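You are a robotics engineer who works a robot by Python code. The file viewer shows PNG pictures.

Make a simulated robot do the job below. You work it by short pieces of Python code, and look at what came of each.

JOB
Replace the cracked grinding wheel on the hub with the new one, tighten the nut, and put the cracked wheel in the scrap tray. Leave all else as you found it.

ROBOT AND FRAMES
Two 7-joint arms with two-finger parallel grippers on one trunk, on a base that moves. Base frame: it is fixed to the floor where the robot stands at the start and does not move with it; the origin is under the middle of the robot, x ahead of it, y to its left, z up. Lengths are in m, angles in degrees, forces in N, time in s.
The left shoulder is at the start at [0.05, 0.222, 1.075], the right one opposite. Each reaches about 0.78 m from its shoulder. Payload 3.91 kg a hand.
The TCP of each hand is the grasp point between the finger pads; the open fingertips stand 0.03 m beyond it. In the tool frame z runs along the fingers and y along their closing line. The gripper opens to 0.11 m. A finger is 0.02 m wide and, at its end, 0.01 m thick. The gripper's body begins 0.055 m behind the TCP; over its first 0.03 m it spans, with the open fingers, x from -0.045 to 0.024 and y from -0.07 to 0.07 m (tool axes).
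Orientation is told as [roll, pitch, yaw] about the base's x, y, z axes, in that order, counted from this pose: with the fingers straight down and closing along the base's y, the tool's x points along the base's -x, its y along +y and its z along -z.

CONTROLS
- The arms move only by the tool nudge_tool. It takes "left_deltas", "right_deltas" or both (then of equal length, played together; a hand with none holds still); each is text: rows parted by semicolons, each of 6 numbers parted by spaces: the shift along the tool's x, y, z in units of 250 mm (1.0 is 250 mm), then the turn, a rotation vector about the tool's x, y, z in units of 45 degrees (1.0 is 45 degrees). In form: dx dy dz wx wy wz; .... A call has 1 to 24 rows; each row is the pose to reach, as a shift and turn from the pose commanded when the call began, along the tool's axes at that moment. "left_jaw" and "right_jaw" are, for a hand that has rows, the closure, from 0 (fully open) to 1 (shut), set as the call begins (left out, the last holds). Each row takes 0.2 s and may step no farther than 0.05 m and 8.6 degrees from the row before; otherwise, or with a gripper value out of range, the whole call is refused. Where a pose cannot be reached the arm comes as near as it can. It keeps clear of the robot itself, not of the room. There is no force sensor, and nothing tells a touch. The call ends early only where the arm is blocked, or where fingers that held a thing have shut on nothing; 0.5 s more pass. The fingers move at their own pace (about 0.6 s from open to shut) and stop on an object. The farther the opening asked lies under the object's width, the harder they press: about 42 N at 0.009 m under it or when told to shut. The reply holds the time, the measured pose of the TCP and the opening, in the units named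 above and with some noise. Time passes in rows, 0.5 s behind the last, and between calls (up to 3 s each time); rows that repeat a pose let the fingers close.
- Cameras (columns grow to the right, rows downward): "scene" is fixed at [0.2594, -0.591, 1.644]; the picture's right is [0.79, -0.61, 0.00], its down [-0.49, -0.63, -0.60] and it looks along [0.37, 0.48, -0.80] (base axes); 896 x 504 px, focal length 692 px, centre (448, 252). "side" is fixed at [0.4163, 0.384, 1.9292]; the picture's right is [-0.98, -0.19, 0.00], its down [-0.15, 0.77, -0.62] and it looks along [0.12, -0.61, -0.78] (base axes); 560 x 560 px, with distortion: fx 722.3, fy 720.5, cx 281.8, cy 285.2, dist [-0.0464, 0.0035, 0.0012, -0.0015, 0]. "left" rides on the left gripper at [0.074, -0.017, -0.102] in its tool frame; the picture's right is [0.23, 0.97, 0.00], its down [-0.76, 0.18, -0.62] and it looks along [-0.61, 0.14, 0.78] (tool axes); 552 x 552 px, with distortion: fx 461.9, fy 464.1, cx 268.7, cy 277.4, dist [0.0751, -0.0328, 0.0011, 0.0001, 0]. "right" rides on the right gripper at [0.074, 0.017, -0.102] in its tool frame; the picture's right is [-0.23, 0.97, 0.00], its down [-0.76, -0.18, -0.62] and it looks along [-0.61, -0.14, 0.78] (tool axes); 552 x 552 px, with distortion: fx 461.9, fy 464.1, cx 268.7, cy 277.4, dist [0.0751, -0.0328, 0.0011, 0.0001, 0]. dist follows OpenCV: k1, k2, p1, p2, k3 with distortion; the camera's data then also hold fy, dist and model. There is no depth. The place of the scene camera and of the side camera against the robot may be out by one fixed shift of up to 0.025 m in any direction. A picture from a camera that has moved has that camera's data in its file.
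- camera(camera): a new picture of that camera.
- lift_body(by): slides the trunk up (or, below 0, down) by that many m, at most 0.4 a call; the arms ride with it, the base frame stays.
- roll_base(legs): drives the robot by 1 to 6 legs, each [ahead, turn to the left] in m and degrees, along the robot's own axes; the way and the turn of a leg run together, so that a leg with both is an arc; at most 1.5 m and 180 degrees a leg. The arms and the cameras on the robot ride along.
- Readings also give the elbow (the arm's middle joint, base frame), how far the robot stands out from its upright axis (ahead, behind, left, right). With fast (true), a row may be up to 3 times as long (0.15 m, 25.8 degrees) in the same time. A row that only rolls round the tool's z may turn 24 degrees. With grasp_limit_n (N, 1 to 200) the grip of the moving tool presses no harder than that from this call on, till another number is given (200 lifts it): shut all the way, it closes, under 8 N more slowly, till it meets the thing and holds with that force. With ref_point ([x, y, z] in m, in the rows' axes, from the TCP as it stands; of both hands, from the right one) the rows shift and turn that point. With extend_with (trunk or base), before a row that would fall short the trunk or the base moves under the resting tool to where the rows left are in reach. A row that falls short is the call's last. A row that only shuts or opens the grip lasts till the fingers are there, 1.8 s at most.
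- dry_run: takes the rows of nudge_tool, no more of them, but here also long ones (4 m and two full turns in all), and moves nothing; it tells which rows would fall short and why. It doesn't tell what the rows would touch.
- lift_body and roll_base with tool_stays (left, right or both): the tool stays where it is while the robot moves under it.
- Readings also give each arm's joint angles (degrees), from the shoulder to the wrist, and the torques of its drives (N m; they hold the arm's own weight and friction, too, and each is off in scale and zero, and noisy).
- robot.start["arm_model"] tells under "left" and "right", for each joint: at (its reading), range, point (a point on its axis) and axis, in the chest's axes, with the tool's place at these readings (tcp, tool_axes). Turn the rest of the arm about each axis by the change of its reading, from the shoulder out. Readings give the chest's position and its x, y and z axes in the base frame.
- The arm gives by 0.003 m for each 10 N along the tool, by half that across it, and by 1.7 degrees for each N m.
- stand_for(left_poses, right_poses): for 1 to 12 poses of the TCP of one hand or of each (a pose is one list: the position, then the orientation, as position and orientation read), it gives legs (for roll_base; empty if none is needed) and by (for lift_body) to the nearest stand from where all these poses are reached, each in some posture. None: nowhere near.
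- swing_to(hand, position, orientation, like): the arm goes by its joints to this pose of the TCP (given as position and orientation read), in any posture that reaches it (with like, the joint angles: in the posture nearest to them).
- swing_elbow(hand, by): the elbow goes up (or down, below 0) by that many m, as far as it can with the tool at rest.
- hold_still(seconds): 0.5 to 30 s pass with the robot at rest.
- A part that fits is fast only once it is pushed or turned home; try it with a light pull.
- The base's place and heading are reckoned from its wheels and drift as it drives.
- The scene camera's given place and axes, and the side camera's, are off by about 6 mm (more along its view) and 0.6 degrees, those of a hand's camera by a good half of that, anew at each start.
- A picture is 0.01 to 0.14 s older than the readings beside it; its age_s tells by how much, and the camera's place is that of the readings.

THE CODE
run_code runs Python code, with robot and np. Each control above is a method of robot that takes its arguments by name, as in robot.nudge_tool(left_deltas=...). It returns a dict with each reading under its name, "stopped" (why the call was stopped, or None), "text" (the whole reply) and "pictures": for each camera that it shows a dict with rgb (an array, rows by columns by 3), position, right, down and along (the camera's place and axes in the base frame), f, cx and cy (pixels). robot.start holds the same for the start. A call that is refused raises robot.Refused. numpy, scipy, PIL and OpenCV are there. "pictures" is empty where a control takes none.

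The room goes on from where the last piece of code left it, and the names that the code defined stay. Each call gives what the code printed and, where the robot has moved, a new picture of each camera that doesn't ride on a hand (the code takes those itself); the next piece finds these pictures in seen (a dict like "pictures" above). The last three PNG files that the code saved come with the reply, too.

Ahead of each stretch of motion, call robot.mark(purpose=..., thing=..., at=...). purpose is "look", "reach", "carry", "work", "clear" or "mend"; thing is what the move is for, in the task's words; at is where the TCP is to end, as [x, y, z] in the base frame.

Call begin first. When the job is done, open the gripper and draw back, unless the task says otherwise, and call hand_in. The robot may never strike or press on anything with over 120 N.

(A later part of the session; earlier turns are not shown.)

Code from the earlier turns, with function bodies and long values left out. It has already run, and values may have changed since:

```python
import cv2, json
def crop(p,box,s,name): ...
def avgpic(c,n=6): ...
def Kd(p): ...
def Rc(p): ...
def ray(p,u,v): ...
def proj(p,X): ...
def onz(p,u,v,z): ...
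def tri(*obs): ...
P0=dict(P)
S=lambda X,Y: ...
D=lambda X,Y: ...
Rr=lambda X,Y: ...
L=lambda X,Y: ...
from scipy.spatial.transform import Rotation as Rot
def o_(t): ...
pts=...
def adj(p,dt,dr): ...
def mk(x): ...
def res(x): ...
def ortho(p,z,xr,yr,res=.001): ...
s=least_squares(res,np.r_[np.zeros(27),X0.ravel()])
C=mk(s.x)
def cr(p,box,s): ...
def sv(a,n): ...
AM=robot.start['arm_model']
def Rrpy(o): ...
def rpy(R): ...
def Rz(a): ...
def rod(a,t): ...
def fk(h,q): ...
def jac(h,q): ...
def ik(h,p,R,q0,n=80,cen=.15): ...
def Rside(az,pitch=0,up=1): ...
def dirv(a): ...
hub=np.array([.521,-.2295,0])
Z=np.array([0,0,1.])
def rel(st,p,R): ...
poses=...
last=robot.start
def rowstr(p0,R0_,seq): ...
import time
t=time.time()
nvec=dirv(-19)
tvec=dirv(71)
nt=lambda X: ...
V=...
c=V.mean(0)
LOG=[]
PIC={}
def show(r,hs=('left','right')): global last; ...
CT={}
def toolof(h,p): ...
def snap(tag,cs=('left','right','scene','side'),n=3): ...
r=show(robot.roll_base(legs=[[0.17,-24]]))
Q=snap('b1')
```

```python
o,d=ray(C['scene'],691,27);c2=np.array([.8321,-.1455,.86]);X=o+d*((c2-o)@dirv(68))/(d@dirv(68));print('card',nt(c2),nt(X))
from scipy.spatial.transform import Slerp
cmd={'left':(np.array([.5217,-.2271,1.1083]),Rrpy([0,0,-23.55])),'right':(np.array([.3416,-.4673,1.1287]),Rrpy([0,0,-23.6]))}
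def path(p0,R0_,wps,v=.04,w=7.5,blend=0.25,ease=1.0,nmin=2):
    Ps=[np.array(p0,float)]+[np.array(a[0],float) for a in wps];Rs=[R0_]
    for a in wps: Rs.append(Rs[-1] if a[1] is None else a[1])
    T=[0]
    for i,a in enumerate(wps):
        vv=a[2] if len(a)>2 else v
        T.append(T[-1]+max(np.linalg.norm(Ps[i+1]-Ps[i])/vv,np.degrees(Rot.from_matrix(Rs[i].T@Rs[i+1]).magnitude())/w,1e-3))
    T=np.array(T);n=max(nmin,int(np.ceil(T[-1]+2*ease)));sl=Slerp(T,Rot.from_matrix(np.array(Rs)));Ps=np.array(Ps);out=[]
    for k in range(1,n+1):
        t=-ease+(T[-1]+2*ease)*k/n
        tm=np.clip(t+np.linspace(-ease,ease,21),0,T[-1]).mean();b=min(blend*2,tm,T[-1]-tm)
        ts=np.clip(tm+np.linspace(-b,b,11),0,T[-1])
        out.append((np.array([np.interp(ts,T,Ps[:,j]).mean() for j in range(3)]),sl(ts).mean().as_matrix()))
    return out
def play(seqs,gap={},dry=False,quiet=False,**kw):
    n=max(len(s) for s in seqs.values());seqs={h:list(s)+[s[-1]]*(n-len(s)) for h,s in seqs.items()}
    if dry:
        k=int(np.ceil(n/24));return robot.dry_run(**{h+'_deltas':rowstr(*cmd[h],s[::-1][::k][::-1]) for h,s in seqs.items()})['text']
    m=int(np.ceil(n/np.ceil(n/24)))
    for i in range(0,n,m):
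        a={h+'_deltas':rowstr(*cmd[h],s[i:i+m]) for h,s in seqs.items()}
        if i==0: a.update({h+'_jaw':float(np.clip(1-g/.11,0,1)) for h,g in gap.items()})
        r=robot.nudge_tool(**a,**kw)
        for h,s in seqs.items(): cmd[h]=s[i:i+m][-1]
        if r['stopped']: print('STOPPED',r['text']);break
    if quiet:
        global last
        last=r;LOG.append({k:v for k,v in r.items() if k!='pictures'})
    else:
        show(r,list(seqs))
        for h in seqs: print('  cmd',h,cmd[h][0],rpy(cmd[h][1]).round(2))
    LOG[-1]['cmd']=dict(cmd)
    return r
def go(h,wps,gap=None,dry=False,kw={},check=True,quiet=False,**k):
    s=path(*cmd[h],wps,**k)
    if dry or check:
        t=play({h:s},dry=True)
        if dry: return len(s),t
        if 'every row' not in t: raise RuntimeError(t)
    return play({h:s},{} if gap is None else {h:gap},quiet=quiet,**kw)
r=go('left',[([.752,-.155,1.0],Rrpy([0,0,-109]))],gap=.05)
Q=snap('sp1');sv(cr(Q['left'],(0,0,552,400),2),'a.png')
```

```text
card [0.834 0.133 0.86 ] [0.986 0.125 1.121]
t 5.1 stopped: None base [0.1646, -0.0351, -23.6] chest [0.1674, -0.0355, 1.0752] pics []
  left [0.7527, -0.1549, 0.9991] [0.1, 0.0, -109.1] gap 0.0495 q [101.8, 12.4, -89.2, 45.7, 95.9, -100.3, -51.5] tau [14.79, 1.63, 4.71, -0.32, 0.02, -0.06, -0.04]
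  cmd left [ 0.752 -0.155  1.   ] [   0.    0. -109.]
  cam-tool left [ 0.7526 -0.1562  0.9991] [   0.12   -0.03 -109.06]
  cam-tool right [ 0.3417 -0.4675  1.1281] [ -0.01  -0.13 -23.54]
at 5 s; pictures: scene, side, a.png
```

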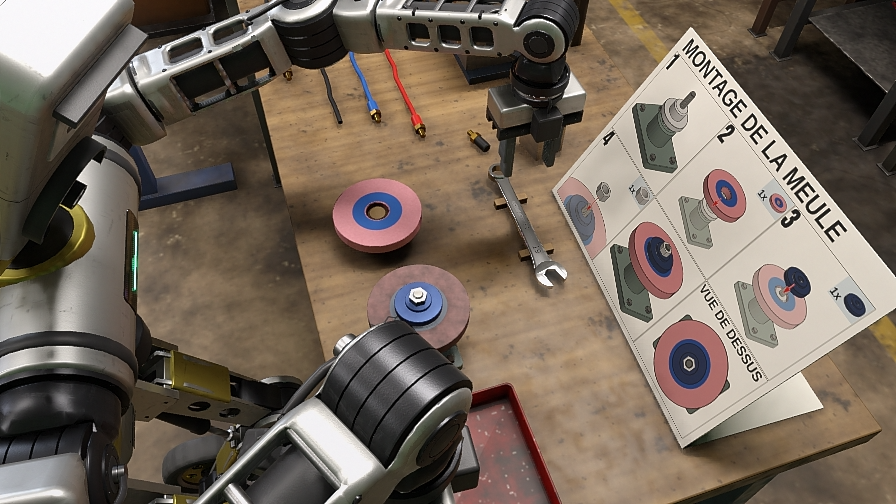

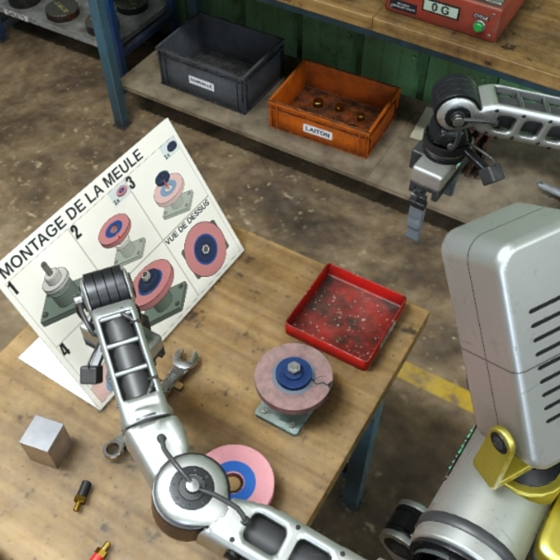

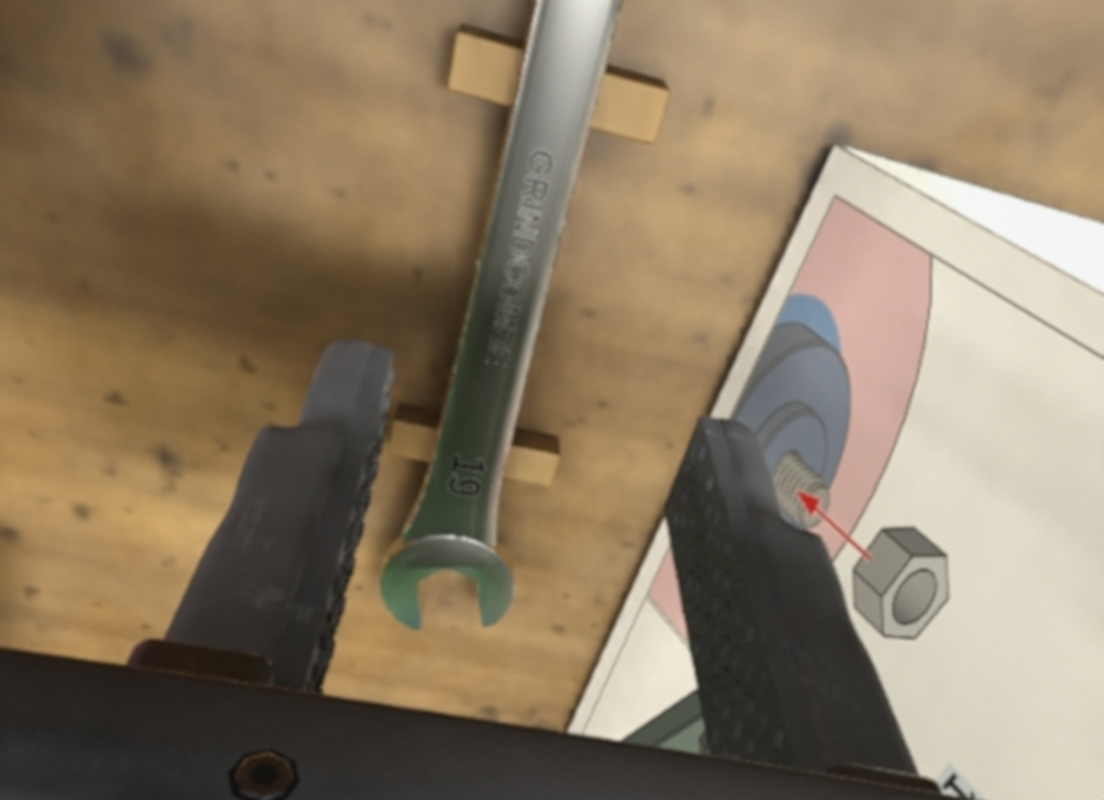

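```python
A=PIC['b1']['left'];B=PIC['sp1']['left']
sv(cr(A,(230,240,430,360),6),'a.png')
sv(cr(B,(170,180,330,330),7),'b.png')
sv(np.vstack([ortho(p,0.876,(.68,.80),(-.30,-.08),.0002) for p in [A,B]]),'c.png')
print(tri((A,393,342),(B,418,72.5)))
```

```text
(array([ 0.8235, -0.1495,  0.8699]), [0.0001, 0.0001])
at 5 s; pictures: a.png, b.png, c.png
```

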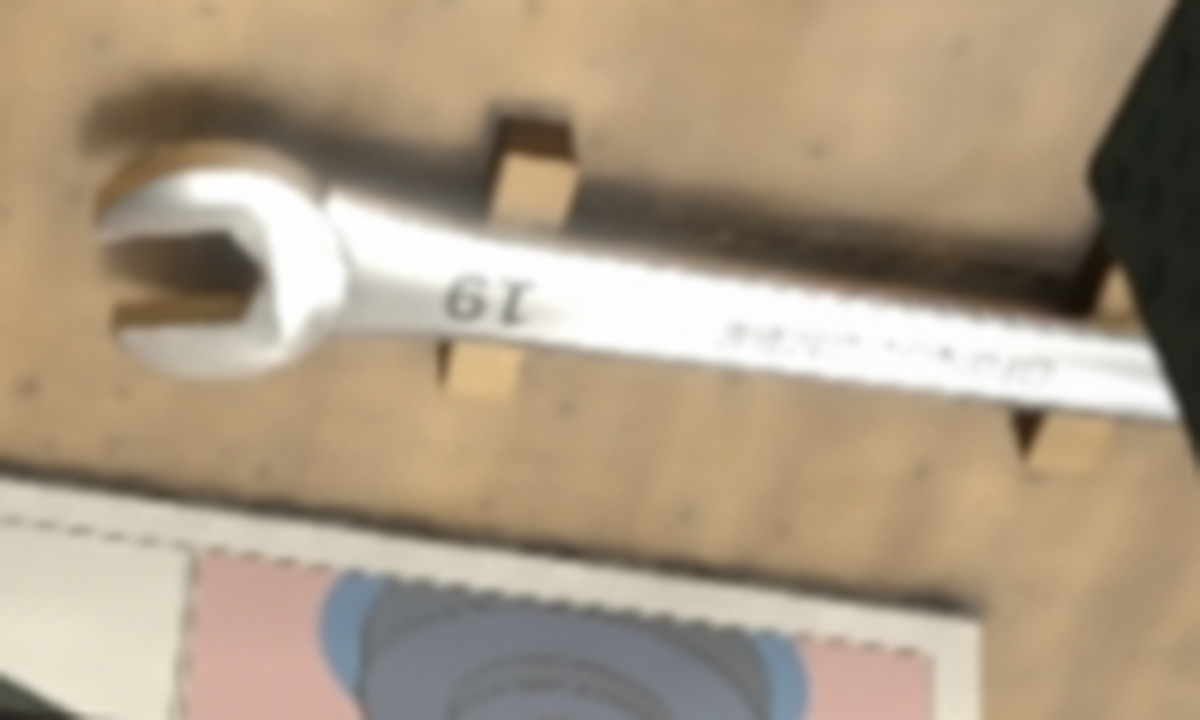

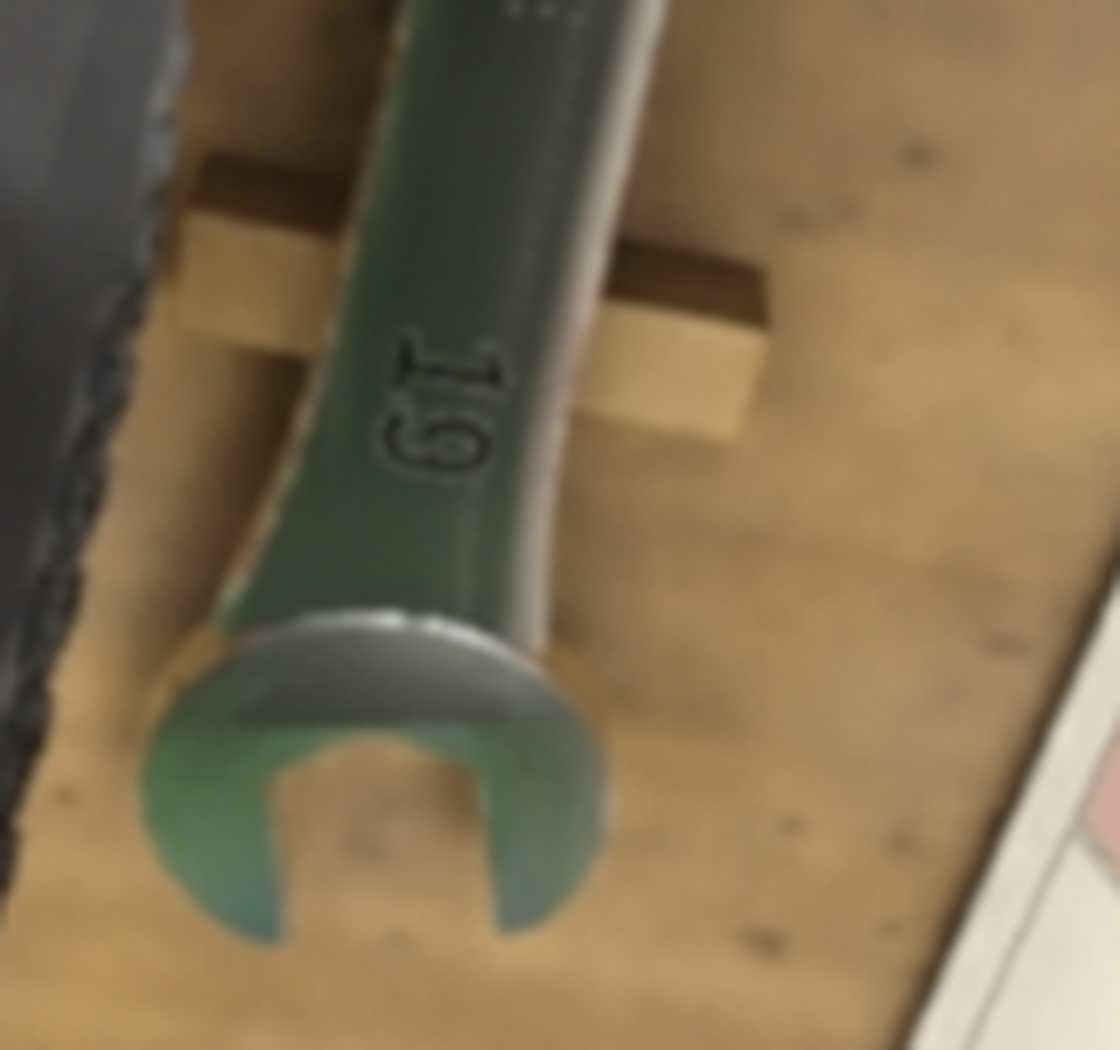

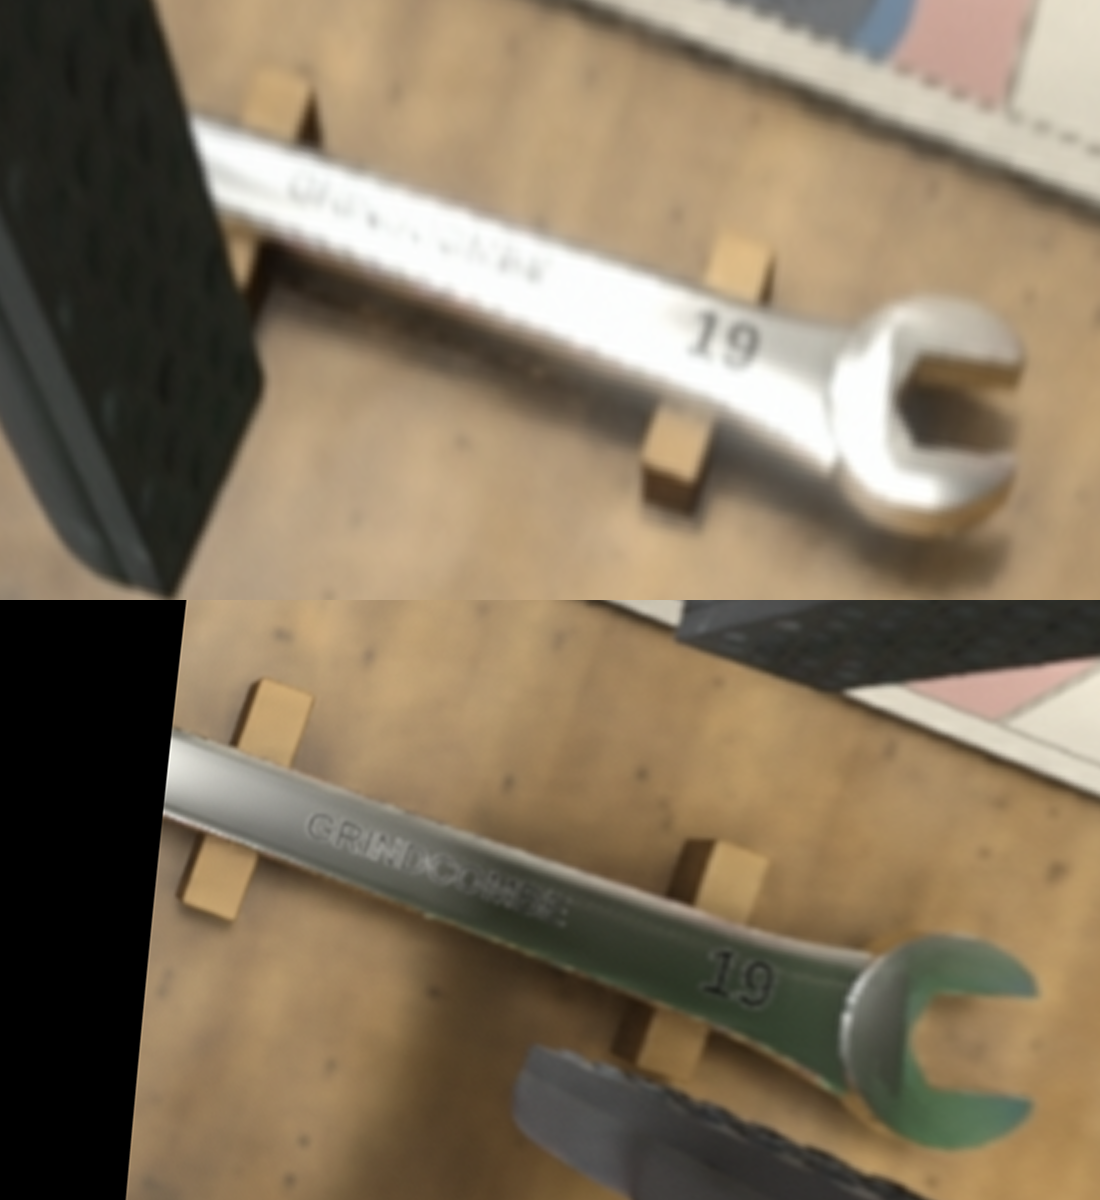

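```python
PIC['s0']=P0
STAND={'s0':0,'b1':1,'sp1':1};REF=1
views=[('s0','scene'),('s0','side'),('sp1','scene'),('sp1','side'),('s0','left'),('s0','right'),('b1','left'),('b1','right'),('sp1','left')]
def fproj(p,X):
    c=(np.atleast_2d(X)-p['position'])@Rc(p).T;K,d=Kd(p);x=c[:,0]/c[:,2];y=c[:,1]/c[:,2];r2=x*x+y*y;f=1+d[0]*r2+d[1]*r2**2
    return np.c_[K[0,0]*(x*f+2*d[2]*x*y+d[3]*(r2+2*x*x))+K[0,2],K[1,1]*(y*f+d[2]*(r2+2*y*y)+2*d[3]*x*y)+K[1,2]]
PAR={'shift':s.x[:3].copy(),'scene':s.x[3:9].copy(),'side':s.x[9:15].copy(),'left':np.zeros(6),'right':np.zeros(6),'zt':np.array([.863])}
def cam(tag,c,par=None):
    par=PAR if par is None else par;p=PIC[tag][c]
    if c in('scene','side'): return adj(p,par['shift']+par[c][:3],par[c][3:])
    Rt=Rc(p).T@CT[c][1].T;e=par.get((tag,c),np.zeros(6))
    q=adj(p,Rt@par[c][:3]+e[:3],Rt@par[c][3:]+e[3:])
    b=par.get(('st',STAND.get(tag,REF)))
    if b is not None and STAND.get(tag,REF)!=REF:
        o=np.array([.1,0,0]);q=adj(q,Rz(np.degrees(b[2]))@(q['position']-o)+o-q['position']+[b[0],b[1],0],np.array([0,0,b[2]]))
    return q
MP={k:[(('s0',c),u,v,1.5 if k[0] in 'tc' else .5) for c,u,v in ob] for k,ob in pts.items()}
a_=lambda X,Y:(('b1','left'),230+X/6,240+Y/6,.6);b_=lambda X,Y:(('sp1','left'),170+X/7,180+Y/7,.6)
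MP['c2']+=[(('b1','left'),393.3,343.5,1.5),(('sp1','left'),418,72.5,1.5)]
MP['rest1']=[a_(513,400),b_(768,330)];MP['rest2']=[a_(445,393),b_(733,442)];MP['rest3']=[a_(579,163),b_(187,208)]
MP['n19']=[a_(489,300),b_(440,405)]
MP['cin']=[a_(931,655),(('sp1','left'),417.5,98,.7)]
MP['stud'].append((('b1','left'),262,97,.7));MP['fork'].append((('b1','left'),259.5,13.5,.7))
TP={}
def ba(verbose=True):
    global XP
    allp={**MP,**TP};nm=list(allp);V={}
    for i,n in enumerate(nm):
        for v,u,w,sg in allp[n]: V.setdefault(v,[]).append((i,u,w,sg))
    V={v:np.array(a) for v,a in V.items()}
    pri={'shift':[.014]*3,'zt':[1e3]}
    for c in('scene','side'): pri[c]=[.004]*3+[np.radians(.35)]*3
    for c in('left','right'): pri[c]=[.002]*3+[np.radians(.22)]*3
    for v in V:
        if v[1] in CT and v[0]!='tool':
            pri[v]=[.0004]*3+[np.radians(.07)]*3
            if STAND.get(v[0],REF)!=REF: pri[('st',STAND[v[0]])]=[.004,.004,np.radians(.5)]
    keys=list(pri);off=np.cumsum([0]+[len(pri[k]) for k in keys]);sg=np.concatenate([pri[k] for k in keys])
    x=np.concatenate([PAR.get(k,np.zeros(len(pri[k]))) for k in keys]);un=lambda x:{k:x[off[i]:off[i+1]] for i,k in enumerate(keys)}
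    cs={v:cam(*v) for v in V};ist=np.array([n in TP for n in nm])
    X=np.array([onz(cs[allp[n][0][0]],*allp[n][0][1:3],PAR['zt'][0]) if n in TP else tri(*[(cs[v],u,w) for v,u,w,_ in allp[n]])[0] for n in nm])
    idx=np.concatenate([np.repeat(a[:,0],2) for a in V.values()]+[np.where(ist)[0]]).astype(int)
    def f(x,X):
        par=un(x);return np.concatenate([((fproj(cam(*v,par),X[a[:,0].astype(int)])-a[:,1:3])/a[:,3:]).ravel() for v,a in V.items()]+[(X[ist,2]-par['zt'][0])/1e-4])
    import scipy.sparse as sp,scipy.sparse.linalg as spl
    for it in range(8):
        r=f(x,X);w=1/np.sqrt(1+(r/(6 if it<2 else 2))**2)
        Jx=np.array([(f(x+1e-6*e,X)-r)/1e-6 for e in np.eye(len(x))]).T
        JX=sum(sp.csr_matrix(((f(x,X+1e-6*e)-r)/1e-6,(np.arange(len(r)),idx*3+j)),shape=(len(r),X.size)) for j,e in enumerate(np.eye(3)))
        J=sp.diags(w)@sp.hstack([sp.csr_matrix(Jx),JX]);H=(J.T@J+sp.diags(np.r_[1/sg**2,np.ones(X.size)])).tocsc();lu=spl.splu(H)
        d=-lu.solve(J.T@(w*r)+np.r_[x/sg**2,np.zeros(X.size)]);x=x+d[:len(x)];X=X+d[len(x):].reshape(-1,3)
    PAR.update(un(x));XP=dict(zip(nm,X));sd=un(np.sqrt(np.diag(lu.solve(np.eye(H.shape[0],len(x)))[:len(x)])))
    if verbose:
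        print('n',len(r),'med',np.median(abs(r)),'out',(abs(r)>3).sum())
        for k in keys:
            if isinstance(k,str) or k[0]=='st': print(k,PAR[k],'+-',sd[k])
def hp(im,s1=1,s2=7):
    g=np.log(im.astype('f4').sum(2)+20);return cv2.GaussianBlur(g,(0,0),s1)-cv2.GaussianBlur(g,(0,0),s2)
def match_table(views,srch=9,hw=16,thr=.72):
    TP.clear();xr=(.3,.95);yr=(-.6,.25);z=PAR['zt'][0];O={};M={}
    for v in views:
        im=ortho(cam(*v),z,xr,yr);O[v]=hp(im);h=cv2.cvtColor(im,cv2.COLOR_RGB2HSV)
        m=((h[...,0]>7)&(h[...,0]<28)&(h[...,1]>35)&(h[...,2]>70)).astype('u1')
        ii,jj=np.indices(m.shape);xx=xr[1]-ii*.001;yy=yr[1]-jj*.001;n_=xx*nvec[0]+yy*nvec[1];t_=xx*tvec[0]+yy*tvec[1]
        m[(n_<.452)|(t_<-.325)|((abs(n_-.763)<.035)&(t_>-.04)&(t_<.21))]=0
        M[v]=cv2.blur(m.astype('f4'),(2*hw+9,2*hw+9))>.985
    for i in range(40,610,22):
        for j in range(40,810,22):
            vs=[v for v in views if M[v][i,j]];seenc=set();vv=[]
            for v in vs:
                if v[1] in CT or v[1] not in seenc: vv.append(v);seenc.add(v[1])
            if len(vv)<2: continue
            W=lambda a,b:np.array([xr[1]-a*.001,yr[1]-b*.001,z])
            vv.sort(key=lambda v:np.linalg.norm(PIC[v[0]][v[1]]['position']-W(i,j)));v0=vv[0];T=O[v0][i-hw:i+hw+1,j-hw:j+hw+1]
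            gy,gx=np.gradient(T);ev=np.linalg.eigvalsh([[np.sum(gx*gx),np.sum(gx*gy)],[np.sum(gx*gy),np.sum(gy*gy)]])
            if ev[0]<.3*ev[1]: continue
            ob=[(v0,*fproj(cam(*v0),W(i,j))[0],.5)]
            for v in vv[1:]:
                cc=cv2.matchTemplate(O[v][i-hw-srch:i+hw+srch+1,j-hw-srch:j+hw+srch+1],T,cv2.TM_CCOEFF_NORMED);a,b=np.unravel_index(cc.argmax(),cc.shape)
                if cc[a,b]<thr or min(a,b)==0 or max(a,b)==2*srch: continue
                pk=lambda l,m,r:.5*(l-r)/(l-2*m+r)
                ob.append((v,*fproj(cam(*v),W(i+a-srch+pk(*cc[a-1:a+2,b]),j+b-srch+pk(*cc[a,b-1:b+2])))[0],.5))
            if len(ob)>1: TP[(i,j)]=ob
    from collections import Counter
    print(len(TP),Counter(o[0] for ob in TP.values() for o in ob))
ba(False);match_table(views);ba()
for k in MP: print(k,XP[k])
```

```text
86 Counter({('s0', 'left'): 84, ('s0', 'right'): 83, ('b1', 'left'): 3, ('sp1', 'left'): 1, ('s0', 'side'): 1})
n 510 med 0.0885383298810325 out 6
shift [ 0.0088 -0.0213  0.0029] +- [0.0039 0.0043 0.005 ]
zt [-0.0073] +- [0.0101]
scene [ 0.0014  0.001  -0.0006  0.0023 -0.0013 -0.0012] +- [0.0034 0.0036 0.0035 0.0049 0.0042 0.0038]
side [-0.0007 -0.0027  0.0008  0.007   0.0009  0.0005] +- [0.0034 0.0036 0.0036 0.0028 0.0023 0.0035]
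left [ 0.0014 -0.0005 -0.0007 -0.0009  0.0005 -0.0008] +- [0.0014 0.0008 0.0016 0.0015 0.002  0.0025]
right [ 0.0011  0.0014  0.0007  0.0012 -0.0026 -0.0019] +- [0.0017 0.0014 0.0016 0.0018 0.0021 0.0026]
('st', 0) [ 0.0037  0.0045 -0.012 ] +- [0.0019 0.0021 0.0041]
stud [ 0.5195 -0.2302  0.9669]
new [ 0.5788 -0.0486  0.9054]
ring [ 0.7805 -0.0763  0.8823]
fork [ 0.4878 -0.2262  0.9398]
bolt [ 0.4769 -0.2663  0.8814]
t1 [ 0.5575 -0.3597  0.8935]
t2 [ 0.4079 -0.303   0.8894]
t3 [ 0.5014 -0.5108  0.891 ]
t4 [ 0.3516 -0.4509  0.9005]
c1 [ 0.6725 -0.5349  0.8656]
c2 [ 0.8247 -0.1485  0.8689]
rest1 [ 0.7525 -0.2228  0.875 ]
rest2 [ 0.7486 -0.2334  0.8753]
rest3 [ 0.7069 -0.2071  0.8739]
n19 [ 0.7254 -0.2235  0.8809]
cin [ 0.8235 -0.1579  0.8763]
at 5 s; pictures: none, as the robot has not moved
```

```python
def match_table(views,srch=9,hw=18,thr=.6,dbg=False):
    TP.clear();xr=(.3,.95);yr=(-.6,.25);z=PAR['zt'][0];O={};M={}
    for v in views:
        p=cam(*v);im=ortho(p,z,xr,yr);O[v]=hp(im,1.2,5);h=cv2.cvtColor(im,cv2.COLOR_RGB2HSV)
        m=((h[...,0]>4)&(h[...,0]<30)&(h[...,1]>20)&(h[...,2]>60)).astype('u1')
        ii,jj=np.indices(m.shape);xx=xr[1]-ii*.001;yy=yr[1]-jj*.001;n_=xx*nvec[0]+yy*nvec[1];t_=xx*tvec[0]+yy*tvec[1]
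        m[(n_<.452)|(t_<-.325)|((abs(n_-.76)<.033)&(t_>-.04)&(t_<.21))|((n_>.81)&(t_<.15))]=0
        if v[1] in CT:
            Rt=Rc(p).T@CT[v[1]][1].T;d=(np.dstack([xx,yy,xx*0+z])-p['position'])@Rt;m[-d[...,0]>1.08*d[...,2]]=0
        M[v]=cv2.blur(m.astype('f4'),(2*hw+7,2*hw+7))>.97
    if dbg: sv(np.vstack([np.hstack([np.clip(128+O[v]*3000,0,255).astype('u1')//(2-M[v]).astype('u1') for v in vs]) for vs in dbg]),'a.png')
    for i in range(40,610,18):
        for j in range(40,810,18):
            vs=[v for v in views if M[v][i,j]];seenc=set();vv=[]
            for v in vs:
                if v[1] in CT or v[1] not in seenc: vv.append(v);seenc.add(v[1])
            if len(vv)<2: continue
            W=lambda a,b:np.array([xr[1]-a*.001,yr[1]-b*.001,z])
            vv.sort(key=lambda v:np.linalg.norm(PIC[v[0]][v[1]]['position']-W(i,j)));v0=vv[0];T=O[v0][i-hw:i+hw+1,j-hw:j+hw+1]
            gy,gx=np.gradient(T);ev=np.linalg.eigvalsh([[np.sum(gx*gx),np.sum(gx*gy)],[np.sum(gx*gy),np.sum(gy*gy)]])
            if ev[0]<.25*ev[1]: continue
            ob=[(v0,*fproj(cam(*v0),W(i,j))[0],.5)]
            for v in vv[1:]:
                cc=cv2.matchTemplate(O[v][i-hw-srch:i+hw+srch+1,j-hw-srch:j+hw+srch+1],T,cv2.TM_CCOEFF_NORMED);a,b=np.unravel_index(cc.argmax(),cc.shape)
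                if cc[a,b]<thr or min(a,b)==0 or max(a,b)==2*srch: continue
                pk=lambda l,m,r:.5*(l-r)/(l-2*m+r)
                ob.append((v,*fproj(cam(*v),W(i+a-srch+pk(*cc[a-1:a+2,b]),j+b-srch+pk(*cc[a,b-1:b+2])))[0],.5))
            if len(ob)>1: TP[(i,j)]=ob
    from collections import Counter
    print(len(TP),dict(Counter(o[0] for ob in TP.values() for o in ob)))
TP.clear();ba(False);PAR['zt']=np.array([.864]);match_table(views,dbg=[[views[0],views[1]],[views[6],views[8]]]);ba()
for k in MP: print(k,XP[k])
```

```text
187 {('s0', 'scene'): 146, ('s0', 'side'): 147, ('b1', 'left'): 51, ('s0', 'left'): 47, ('sp1', 'left'): 5, ('b1', 'right'): 19, ('s0', 'right'): 37, ('sp1', 'scene'): 11, ('sp1', 'side'): 4}
n 1201 med 0.09942864699479514 out 9
shift [ 0.0054 -0.0144 -0.0025] +- [0.0035 0.0031 0.0038]
zt [0.8584] +- [0.0019]
scene [ 0.0021  0.0021  0.0039 -0.0089 -0.0048 -0.0001] +- [0.0032 0.0033 0.0031 0.0016 0.0016 0.0023]
side [-0.0017 -0.0033 -0.0041 -0.0015 -0.0019  0.0016] +- [0.0032 0.0033 0.0031 0.0017 0.0022 0.0023]
left [ 0.0027 -0.0009 -0.0008  0.0004  0.0051 -0.001 ] +- [0.0011 0.0008 0.0015 0.0018 0.002  0.0022]
right [ 0.0043  0.0024  0.0007  0.0026  0.0016 -0.003 ] +- [0.0014 0.0013 0.0015 0.0022 0.0024 0.0024]
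('st', 0) [ 0.0017 -0.0031  0.0025] +- [0.001  0.0013 0.0019]
stud [ 0.518  -0.2303  0.9642]
new [ 0.5773 -0.05    0.9011]
ring [ 0.7787 -0.0776  0.879 ]
fork [ 0.4863 -0.2265  0.937 ]
bolt [ 0.4761 -0.2672  0.8778]
t1 [ 0.5566 -0.36    0.892 ]
t2 [ 0.4062 -0.3052  0.8886]
t3 [ 0.5008 -0.5104  0.8926]
t4 [ 0.3523 -0.4549  0.898 ]
c1 [ 0.6718 -0.5353  0.8663]
c2 [ 0.8263 -0.1475  0.8633]
rest1 [ 0.7526 -0.2226  0.8705]
rest2 [ 0.7487 -0.2333  0.8708]
rest3 [ 0.7063 -0.2066  0.8697]
n19 [ 0.7251 -0.2233  0.8766]
cin [ 0.8252 -0.157   0.8708]
at 5 s; pictures: a.png
```

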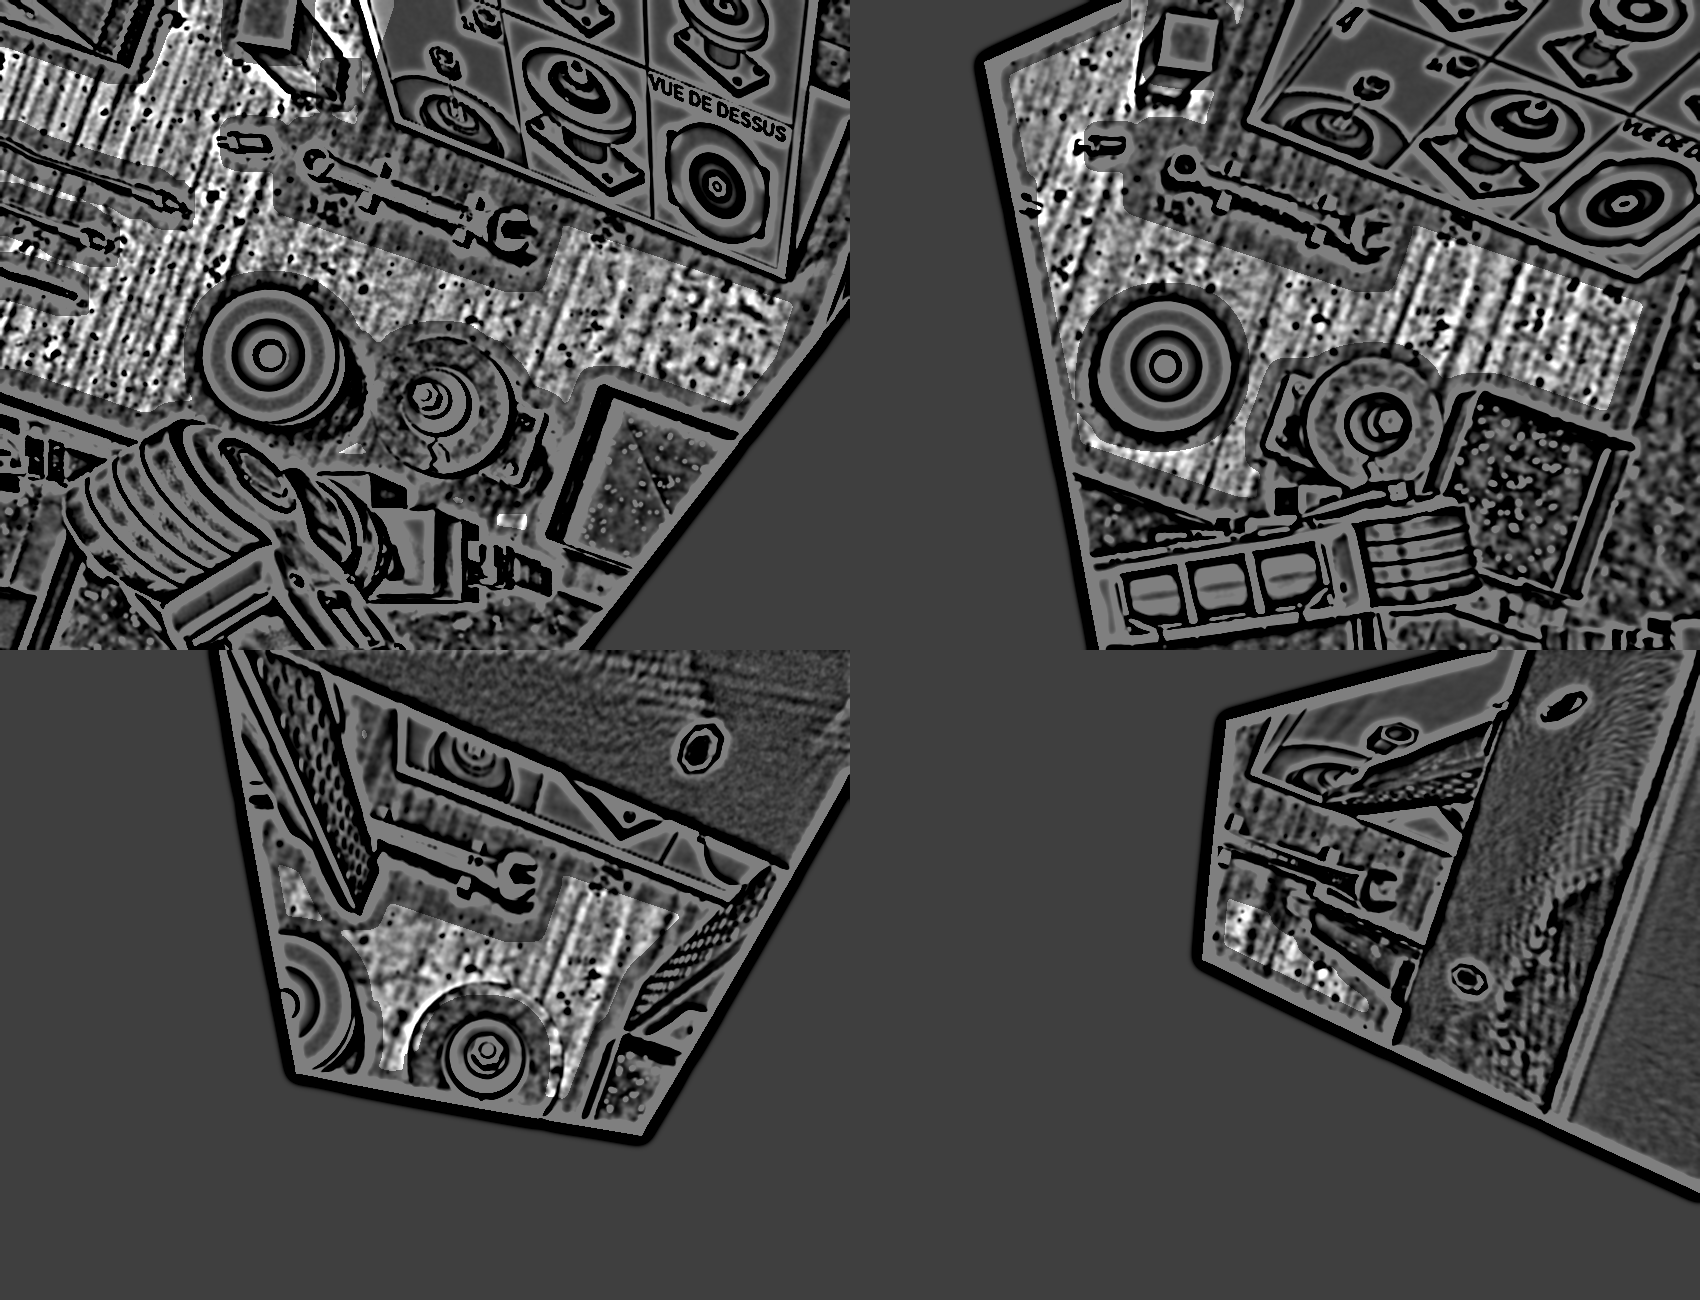

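```python
def tcam(h,rgb=None,par=None):
    par=PAR if par is None else par;p=dict(P0[h]);p['position']=CT[h][0]
    for i,k in enumerate(['right','down','along']): p[k]=CT[h][1][:,i]
    if rgb is not None: p['rgb']=rgb
    return adj(p,par[h][:3],par[h][3:])
def over(p,box,s,lines=[],dots=[]):
    im=cr(p,box,s).copy();cols=[(0,255,0),(255,0,0),(0,255,255),(255,255,0),(255,0,255)]
    for i,l in enumerate(lines):
        uv=(fproj(p,np.array(l))-box[:2])*s-.5;cv2.polylines(im,[(uv*16).astype('i4')],False,cols[i%5],1,cv2.LINE_AA,4)
    for d in dots:
        uv=(fproj(p,np.array(d))[0]-box[:2])*s-.5;cv2.circle(im,tuple((uv*16).astype(int).tolist()),40,(255,0,0),-1,cv2.LINE_AA,4)
    return im
def fing(g): return [[[.01,s*g/2,-.03],[.01,s*g/2,.03],[-.01,s*g/2,.03],[-.01,s*g/2,-.03]] for s in(1,-1)]
sv(np.vstack([over(tcam('left',PIC['b1']['left']['rgb']),(0,130,552,360),3,fing(.11)),over(tcam('right',PIC['b1']['right']['rgb']),(0,130,552,360),3,fing(.11))]),'a.png')
sv(over(tcam('left',PIC['sp1']['left']['rgb']),(100,150,420,360),4,fing(.0495)),'b.png')
sv(ortho(cam('sp1','left'),0.875,(.68,.80),(-.30,-.08),.00015),'c.png')
```

```text
at 5 s; pictures: a.png, b.png, c.png
```

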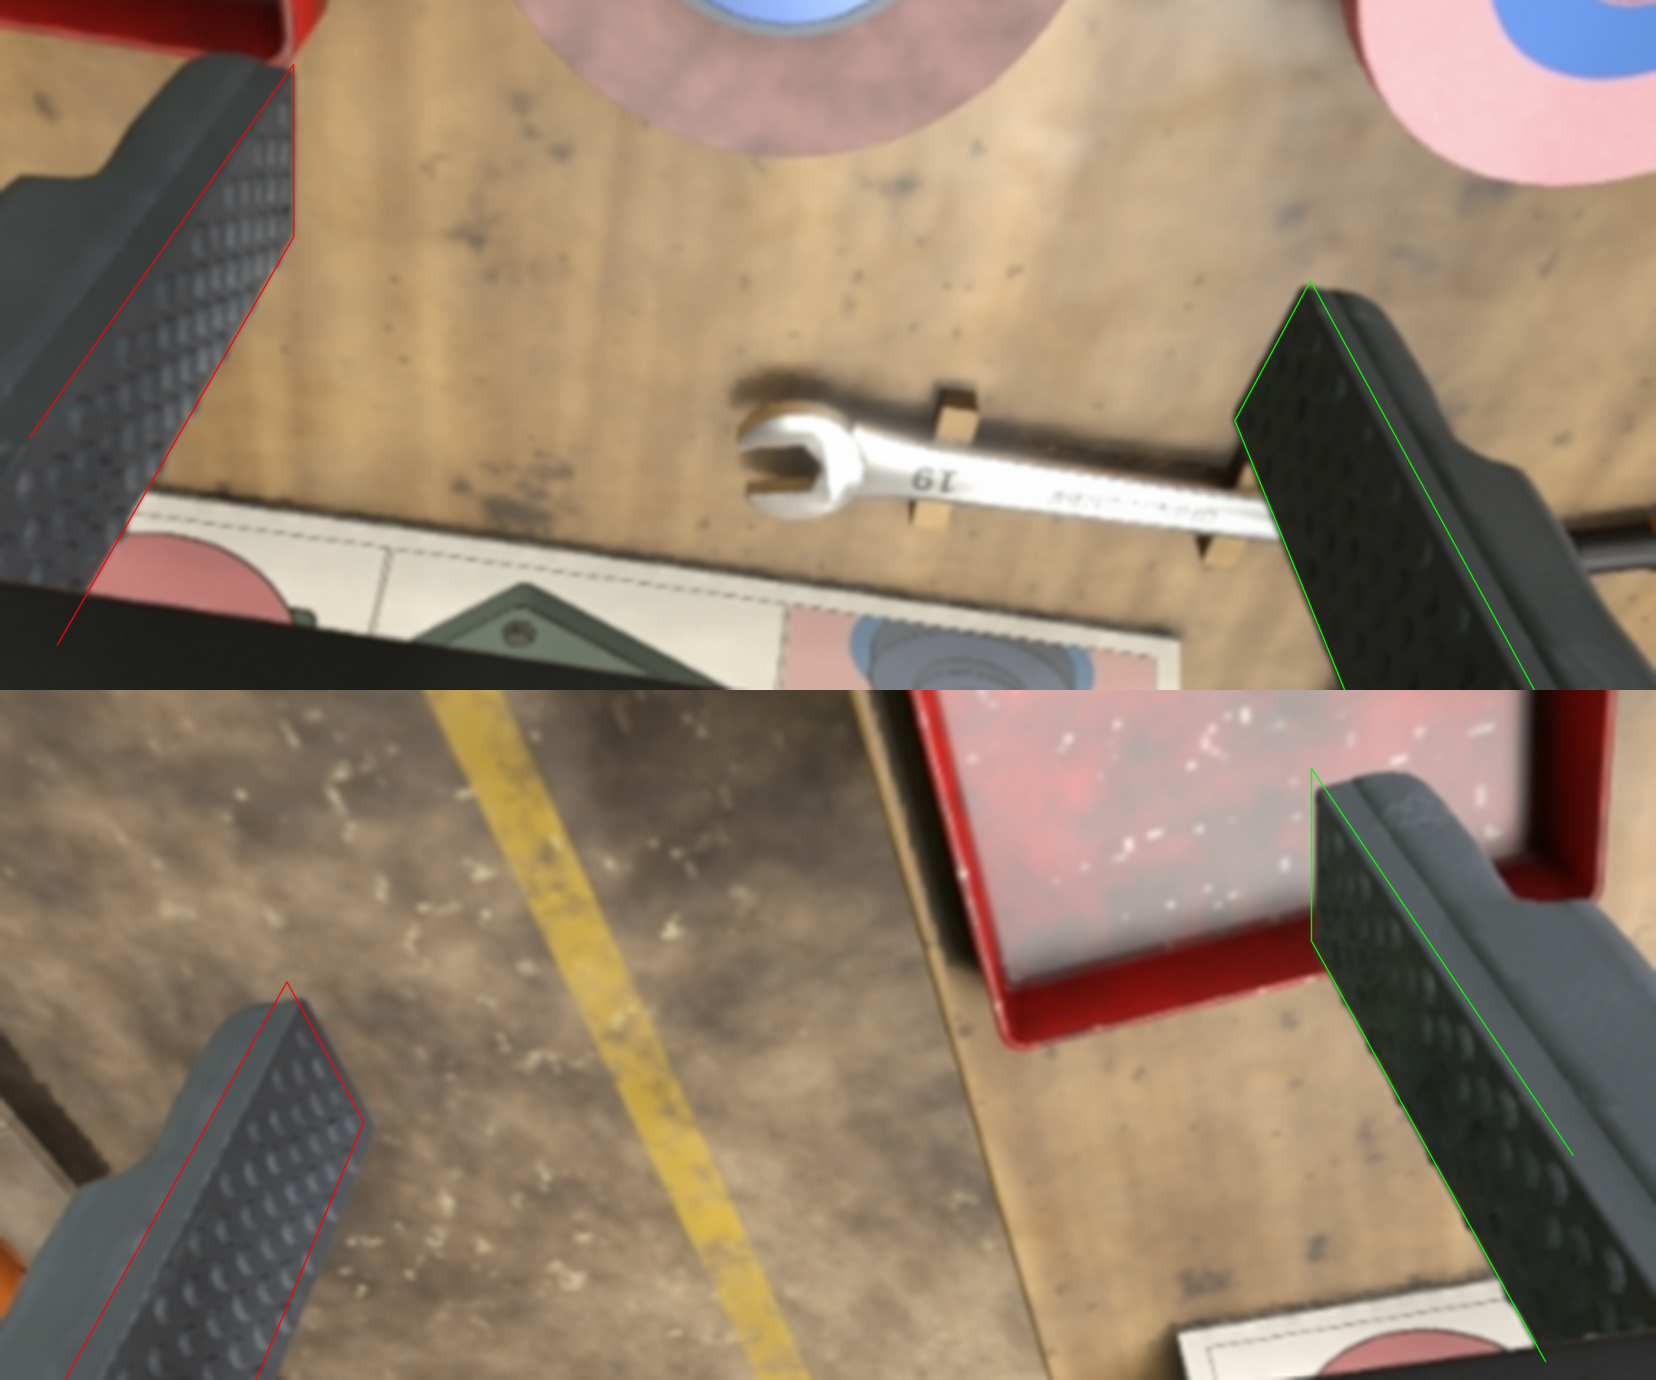

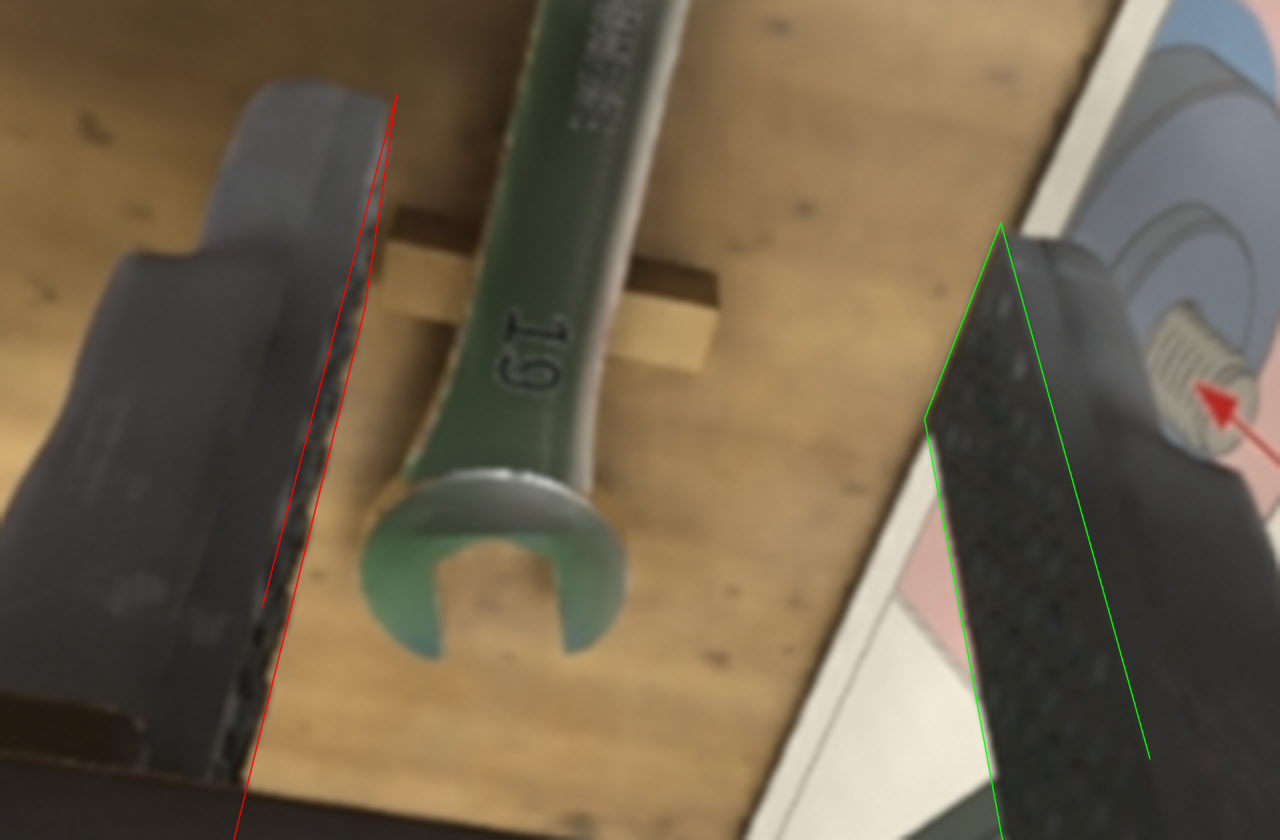

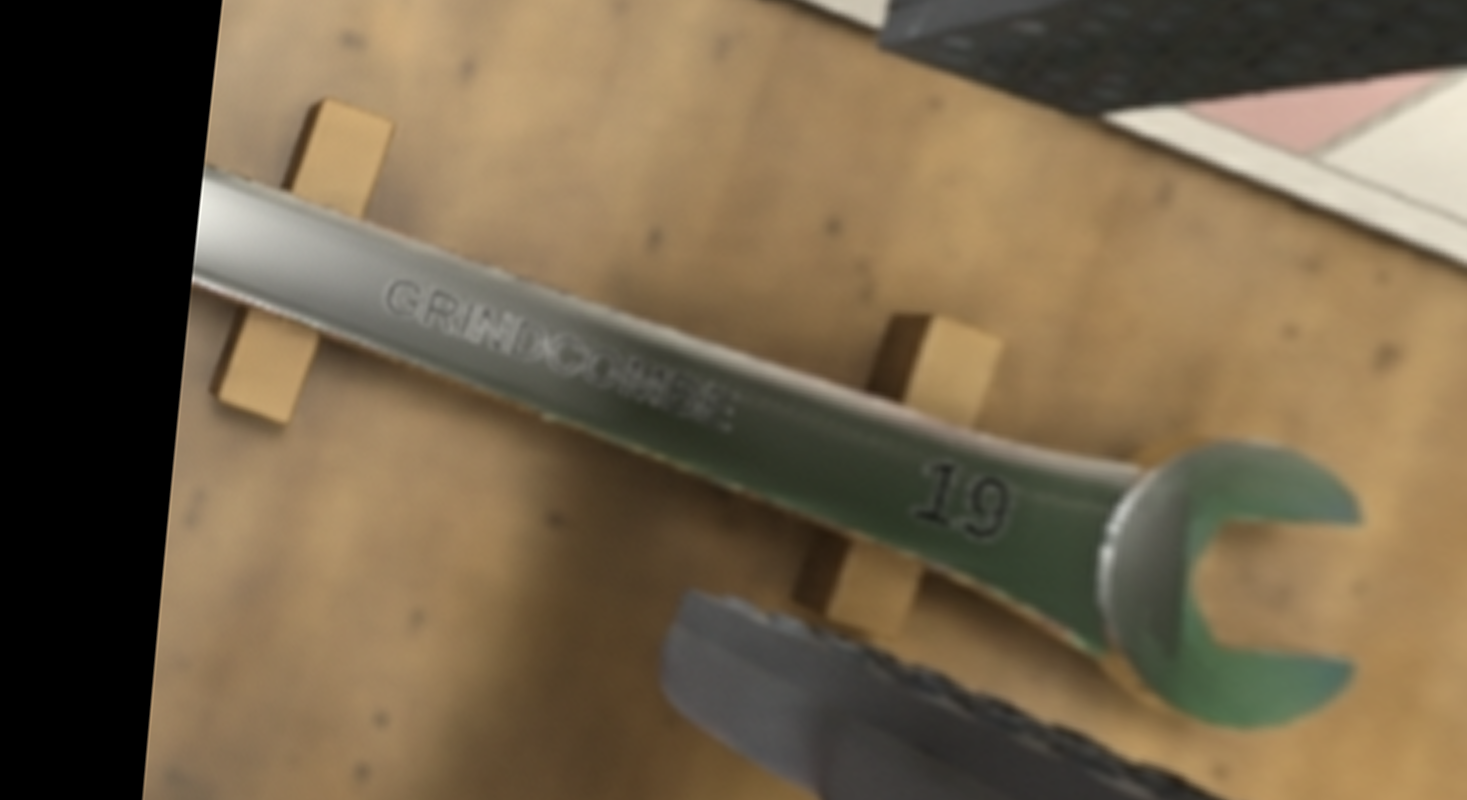

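```python
import inspect
FT={'left':np.array([[.01,-.055,.03,295/3,130+68/3],[-.01,-.055,.03,295/3,130+237/3],[.01,.055,.03,1308/3,130+285/3],[-.01,.055,.03,1235/3,130+420/3]]),
'right':np.array([[.01,-.055,.03,303/3,130+306/3],[-.01,-.055,.03,375/3,130+438/3],[.01,.055,.03,1316/3,130+97/3],[-.01,.055,.03,1315/3,130+262/3]])}
def ba(verbose=True):
    global XP,RES
    allp={**MP,**TP};nm=list(allp);V={}
    for i,n in enumerate(nm):
        for v,u,w,sg in allp[n]: V.setdefault(v,[]).append((i,u,w,sg))
    V={v:np.array(a) for v,a in V.items()}
    pri={'shift':[.014]*3,'zt':[1e3]}
    for c in('scene','side'): pri[c]=[.004]*3+[np.radians(.35)]*3
    for c in('left','right'): pri[c]=[.0025]*3+[np.radians(.25)]*3
    for v in V:
        if v[1] in CT:
            pri[v]=[.0004]*3+[np.radians(.07)]*3
            if STAND.get(v[0],REF)!=REF: pri[('st',STAND[v[0]])]=[.004,.004,np.radians(.5)]
    keys=list(pri);off=np.cumsum([0]+[len(pri[k]) for k in keys]);sg=np.concatenate([pri[k] for k in keys])
    x=np.concatenate([PAR.get(k,np.zeros(len(pri[k]))) for k in keys]);un=lambda x:{k:x[off[i]:off[i+1]] for i,k in enumerate(keys)}
    cs={v:cam(*v) for v in V};ist=np.array([n in TP for n in nm])
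    X=np.array([onz(cs[allp[n][0][0]],*allp[n][0][1:3],PAR['zt'][0]) if n in TP else tri(*[(cs[v],u,w) for v,u,w,_ in allp[n]])[0] for n in nm])
    idx=np.concatenate([np.repeat(a[:,0],2) for a in V.values()]+[np.where(ist)[0],np.zeros(sum(2*len(a) for a in FT.values()))]).astype(int)
    def f(x,X):
        par=un(x);return np.concatenate([((fproj(cam(*v,par),X[a[:,0].astype(int)])-a[:,1:3])/a[:,3:]).ravel() for v,a in V.items()]+[(X[ist,2]-par['zt'][0])/1e-4]+[(fproj(tcam(h,None,par),a[:,:3])-a[:,3:]).ravel()/1. for h,a in FT.items()])
    import scipy.sparse as sp,scipy.sparse.linalg as spl
    for it in range(8):
        r=f(x,X);w=1/np.sqrt(1+(r/(6 if it<2 else 2))**2)
        Jx=np.array([(f(x+1e-6*e,X)-r)/1e-6 for e in np.eye(len(x))]).T
        JX=sum(sp.csr_matrix(((f(x,X+1e-6*e)-r)/1e-6,(np.arange(len(r)),idx*3+j)),shape=(len(r),X.size)) for j,e in enumerate(np.eye(3)))
        J=sp.diags(w)@sp.hstack([sp.csr_matrix(Jx),JX]);H=(J.T@J+sp.diags(np.r_[1/sg**2,np.ones(X.size)])).tocsc();lu=spl.splu(H)
        d=-lu.solve(J.T@(w*r)+np.r_[x/sg**2,np.zeros(X.size)]);x=x+d[:len(x)];X=X+d[len(x):].reshape(-1,3)
    PAR.update(un(x));XP=dict(zip(nm,X));sd=un(np.sqrt(np.diag(lu.solve(np.eye(H.shape[0],len(x)))[:len(x)])))
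    if verbose:
        print('n',len(r),'med',np.median(abs(r)),'out',(abs(r)>3).sum(),'ft',r[-16:].round(1))
        for k in keys:
            if isinstance(k,str) or k[0]=='st': print(k,PAR[k],'+-',sd[k])
ba();print(XP['n19'],XP['rest1'],XP['stud'])
def circ(c,r,n=60): a=np.linspace(0,2*np.pi,n+1);return np.array(c)+r*np.c_[np.cos(a),np.sin(a),0*a]
SPG=np.array([.7514,-.1515,PAR['zt'][0]+.0350])
r=go('left',[(SPG+[0,0,.04],Rrpy([0,0,-109.8])),(SPG,None,.015)])
Q=snap('sp2',('left','scene'));STAND['sp2']=1
sv(np.hstack([cr(Q['left'],(0,0,552,400),2),cr(Q['scene'],(450,140,610,300),5)]),'a.png')
```

```text
n 1217 med 0.09853468070770077 out 9 ft [ 0.2 -0.1  0.2  0.7  0.  -0.9 -0.7  0.5 -0.6 -0.6  0.5  1.3 -0.1 -1.1
  0.1  0.4]
shift [ 0.0046 -0.0138 -0.0011] +- [0.0032 0.0029 0.0032]
zt [0.8582] +- [0.0008]
scene [ 0.0017  0.0013  0.0037 -0.009  -0.0049 -0.0008] +- [0.0031 0.0031 0.0031 0.0015 0.0016 0.0018]
side [-0.0013 -0.0024 -0.0038 -0.0016 -0.0021  0.001 ] +- [0.0032 0.0031 0.0031 0.0017 0.0022 0.0018]
left [ 0.0032 -0.0009 -0.0012  0.0003  0.0053 -0.0004] +- [0.0004 0.0004 0.0004 0.0017 0.0019 0.0016]
right [ 0.0065  0.0019  0.0004  0.0023  0.0001 -0.0024] +- [0.0004 0.0004 0.0004 0.002  0.002  0.0018]
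('st', 0) [ 0.0018 -0.0026  0.0028] +- [0.0009 0.0011 0.0018]
[ 0.7251 -0.2232  0.8764] [ 0.7527 -0.2225  0.8702] [ 0.5176 -0.23    0.9641]
t 7.0 stopped: None base [0.1646, -0.0351, -23.6] chest [0.1673, -0.0354, 1.0749] pics []
  left [0.7526, -0.151, 0.8918] [0.2, 0.1, -109.6] gap 0.0495 q [91.8, 16.4, -92.4, 54.0, 92.3, -89.4, -48.5] tau [14.43, 1.34, 5.67, -0.04, 0.04, -0.05, -0.07]
  cmd left [ 0.7514 -0.1515  0.8932] [   0.     0.  -109.8]
  cam-tool left [ 0.7512 -0.152   0.8914] [   0.19    0.07 -109.58]
at 7 s; pictures: scene, side, a.png
```

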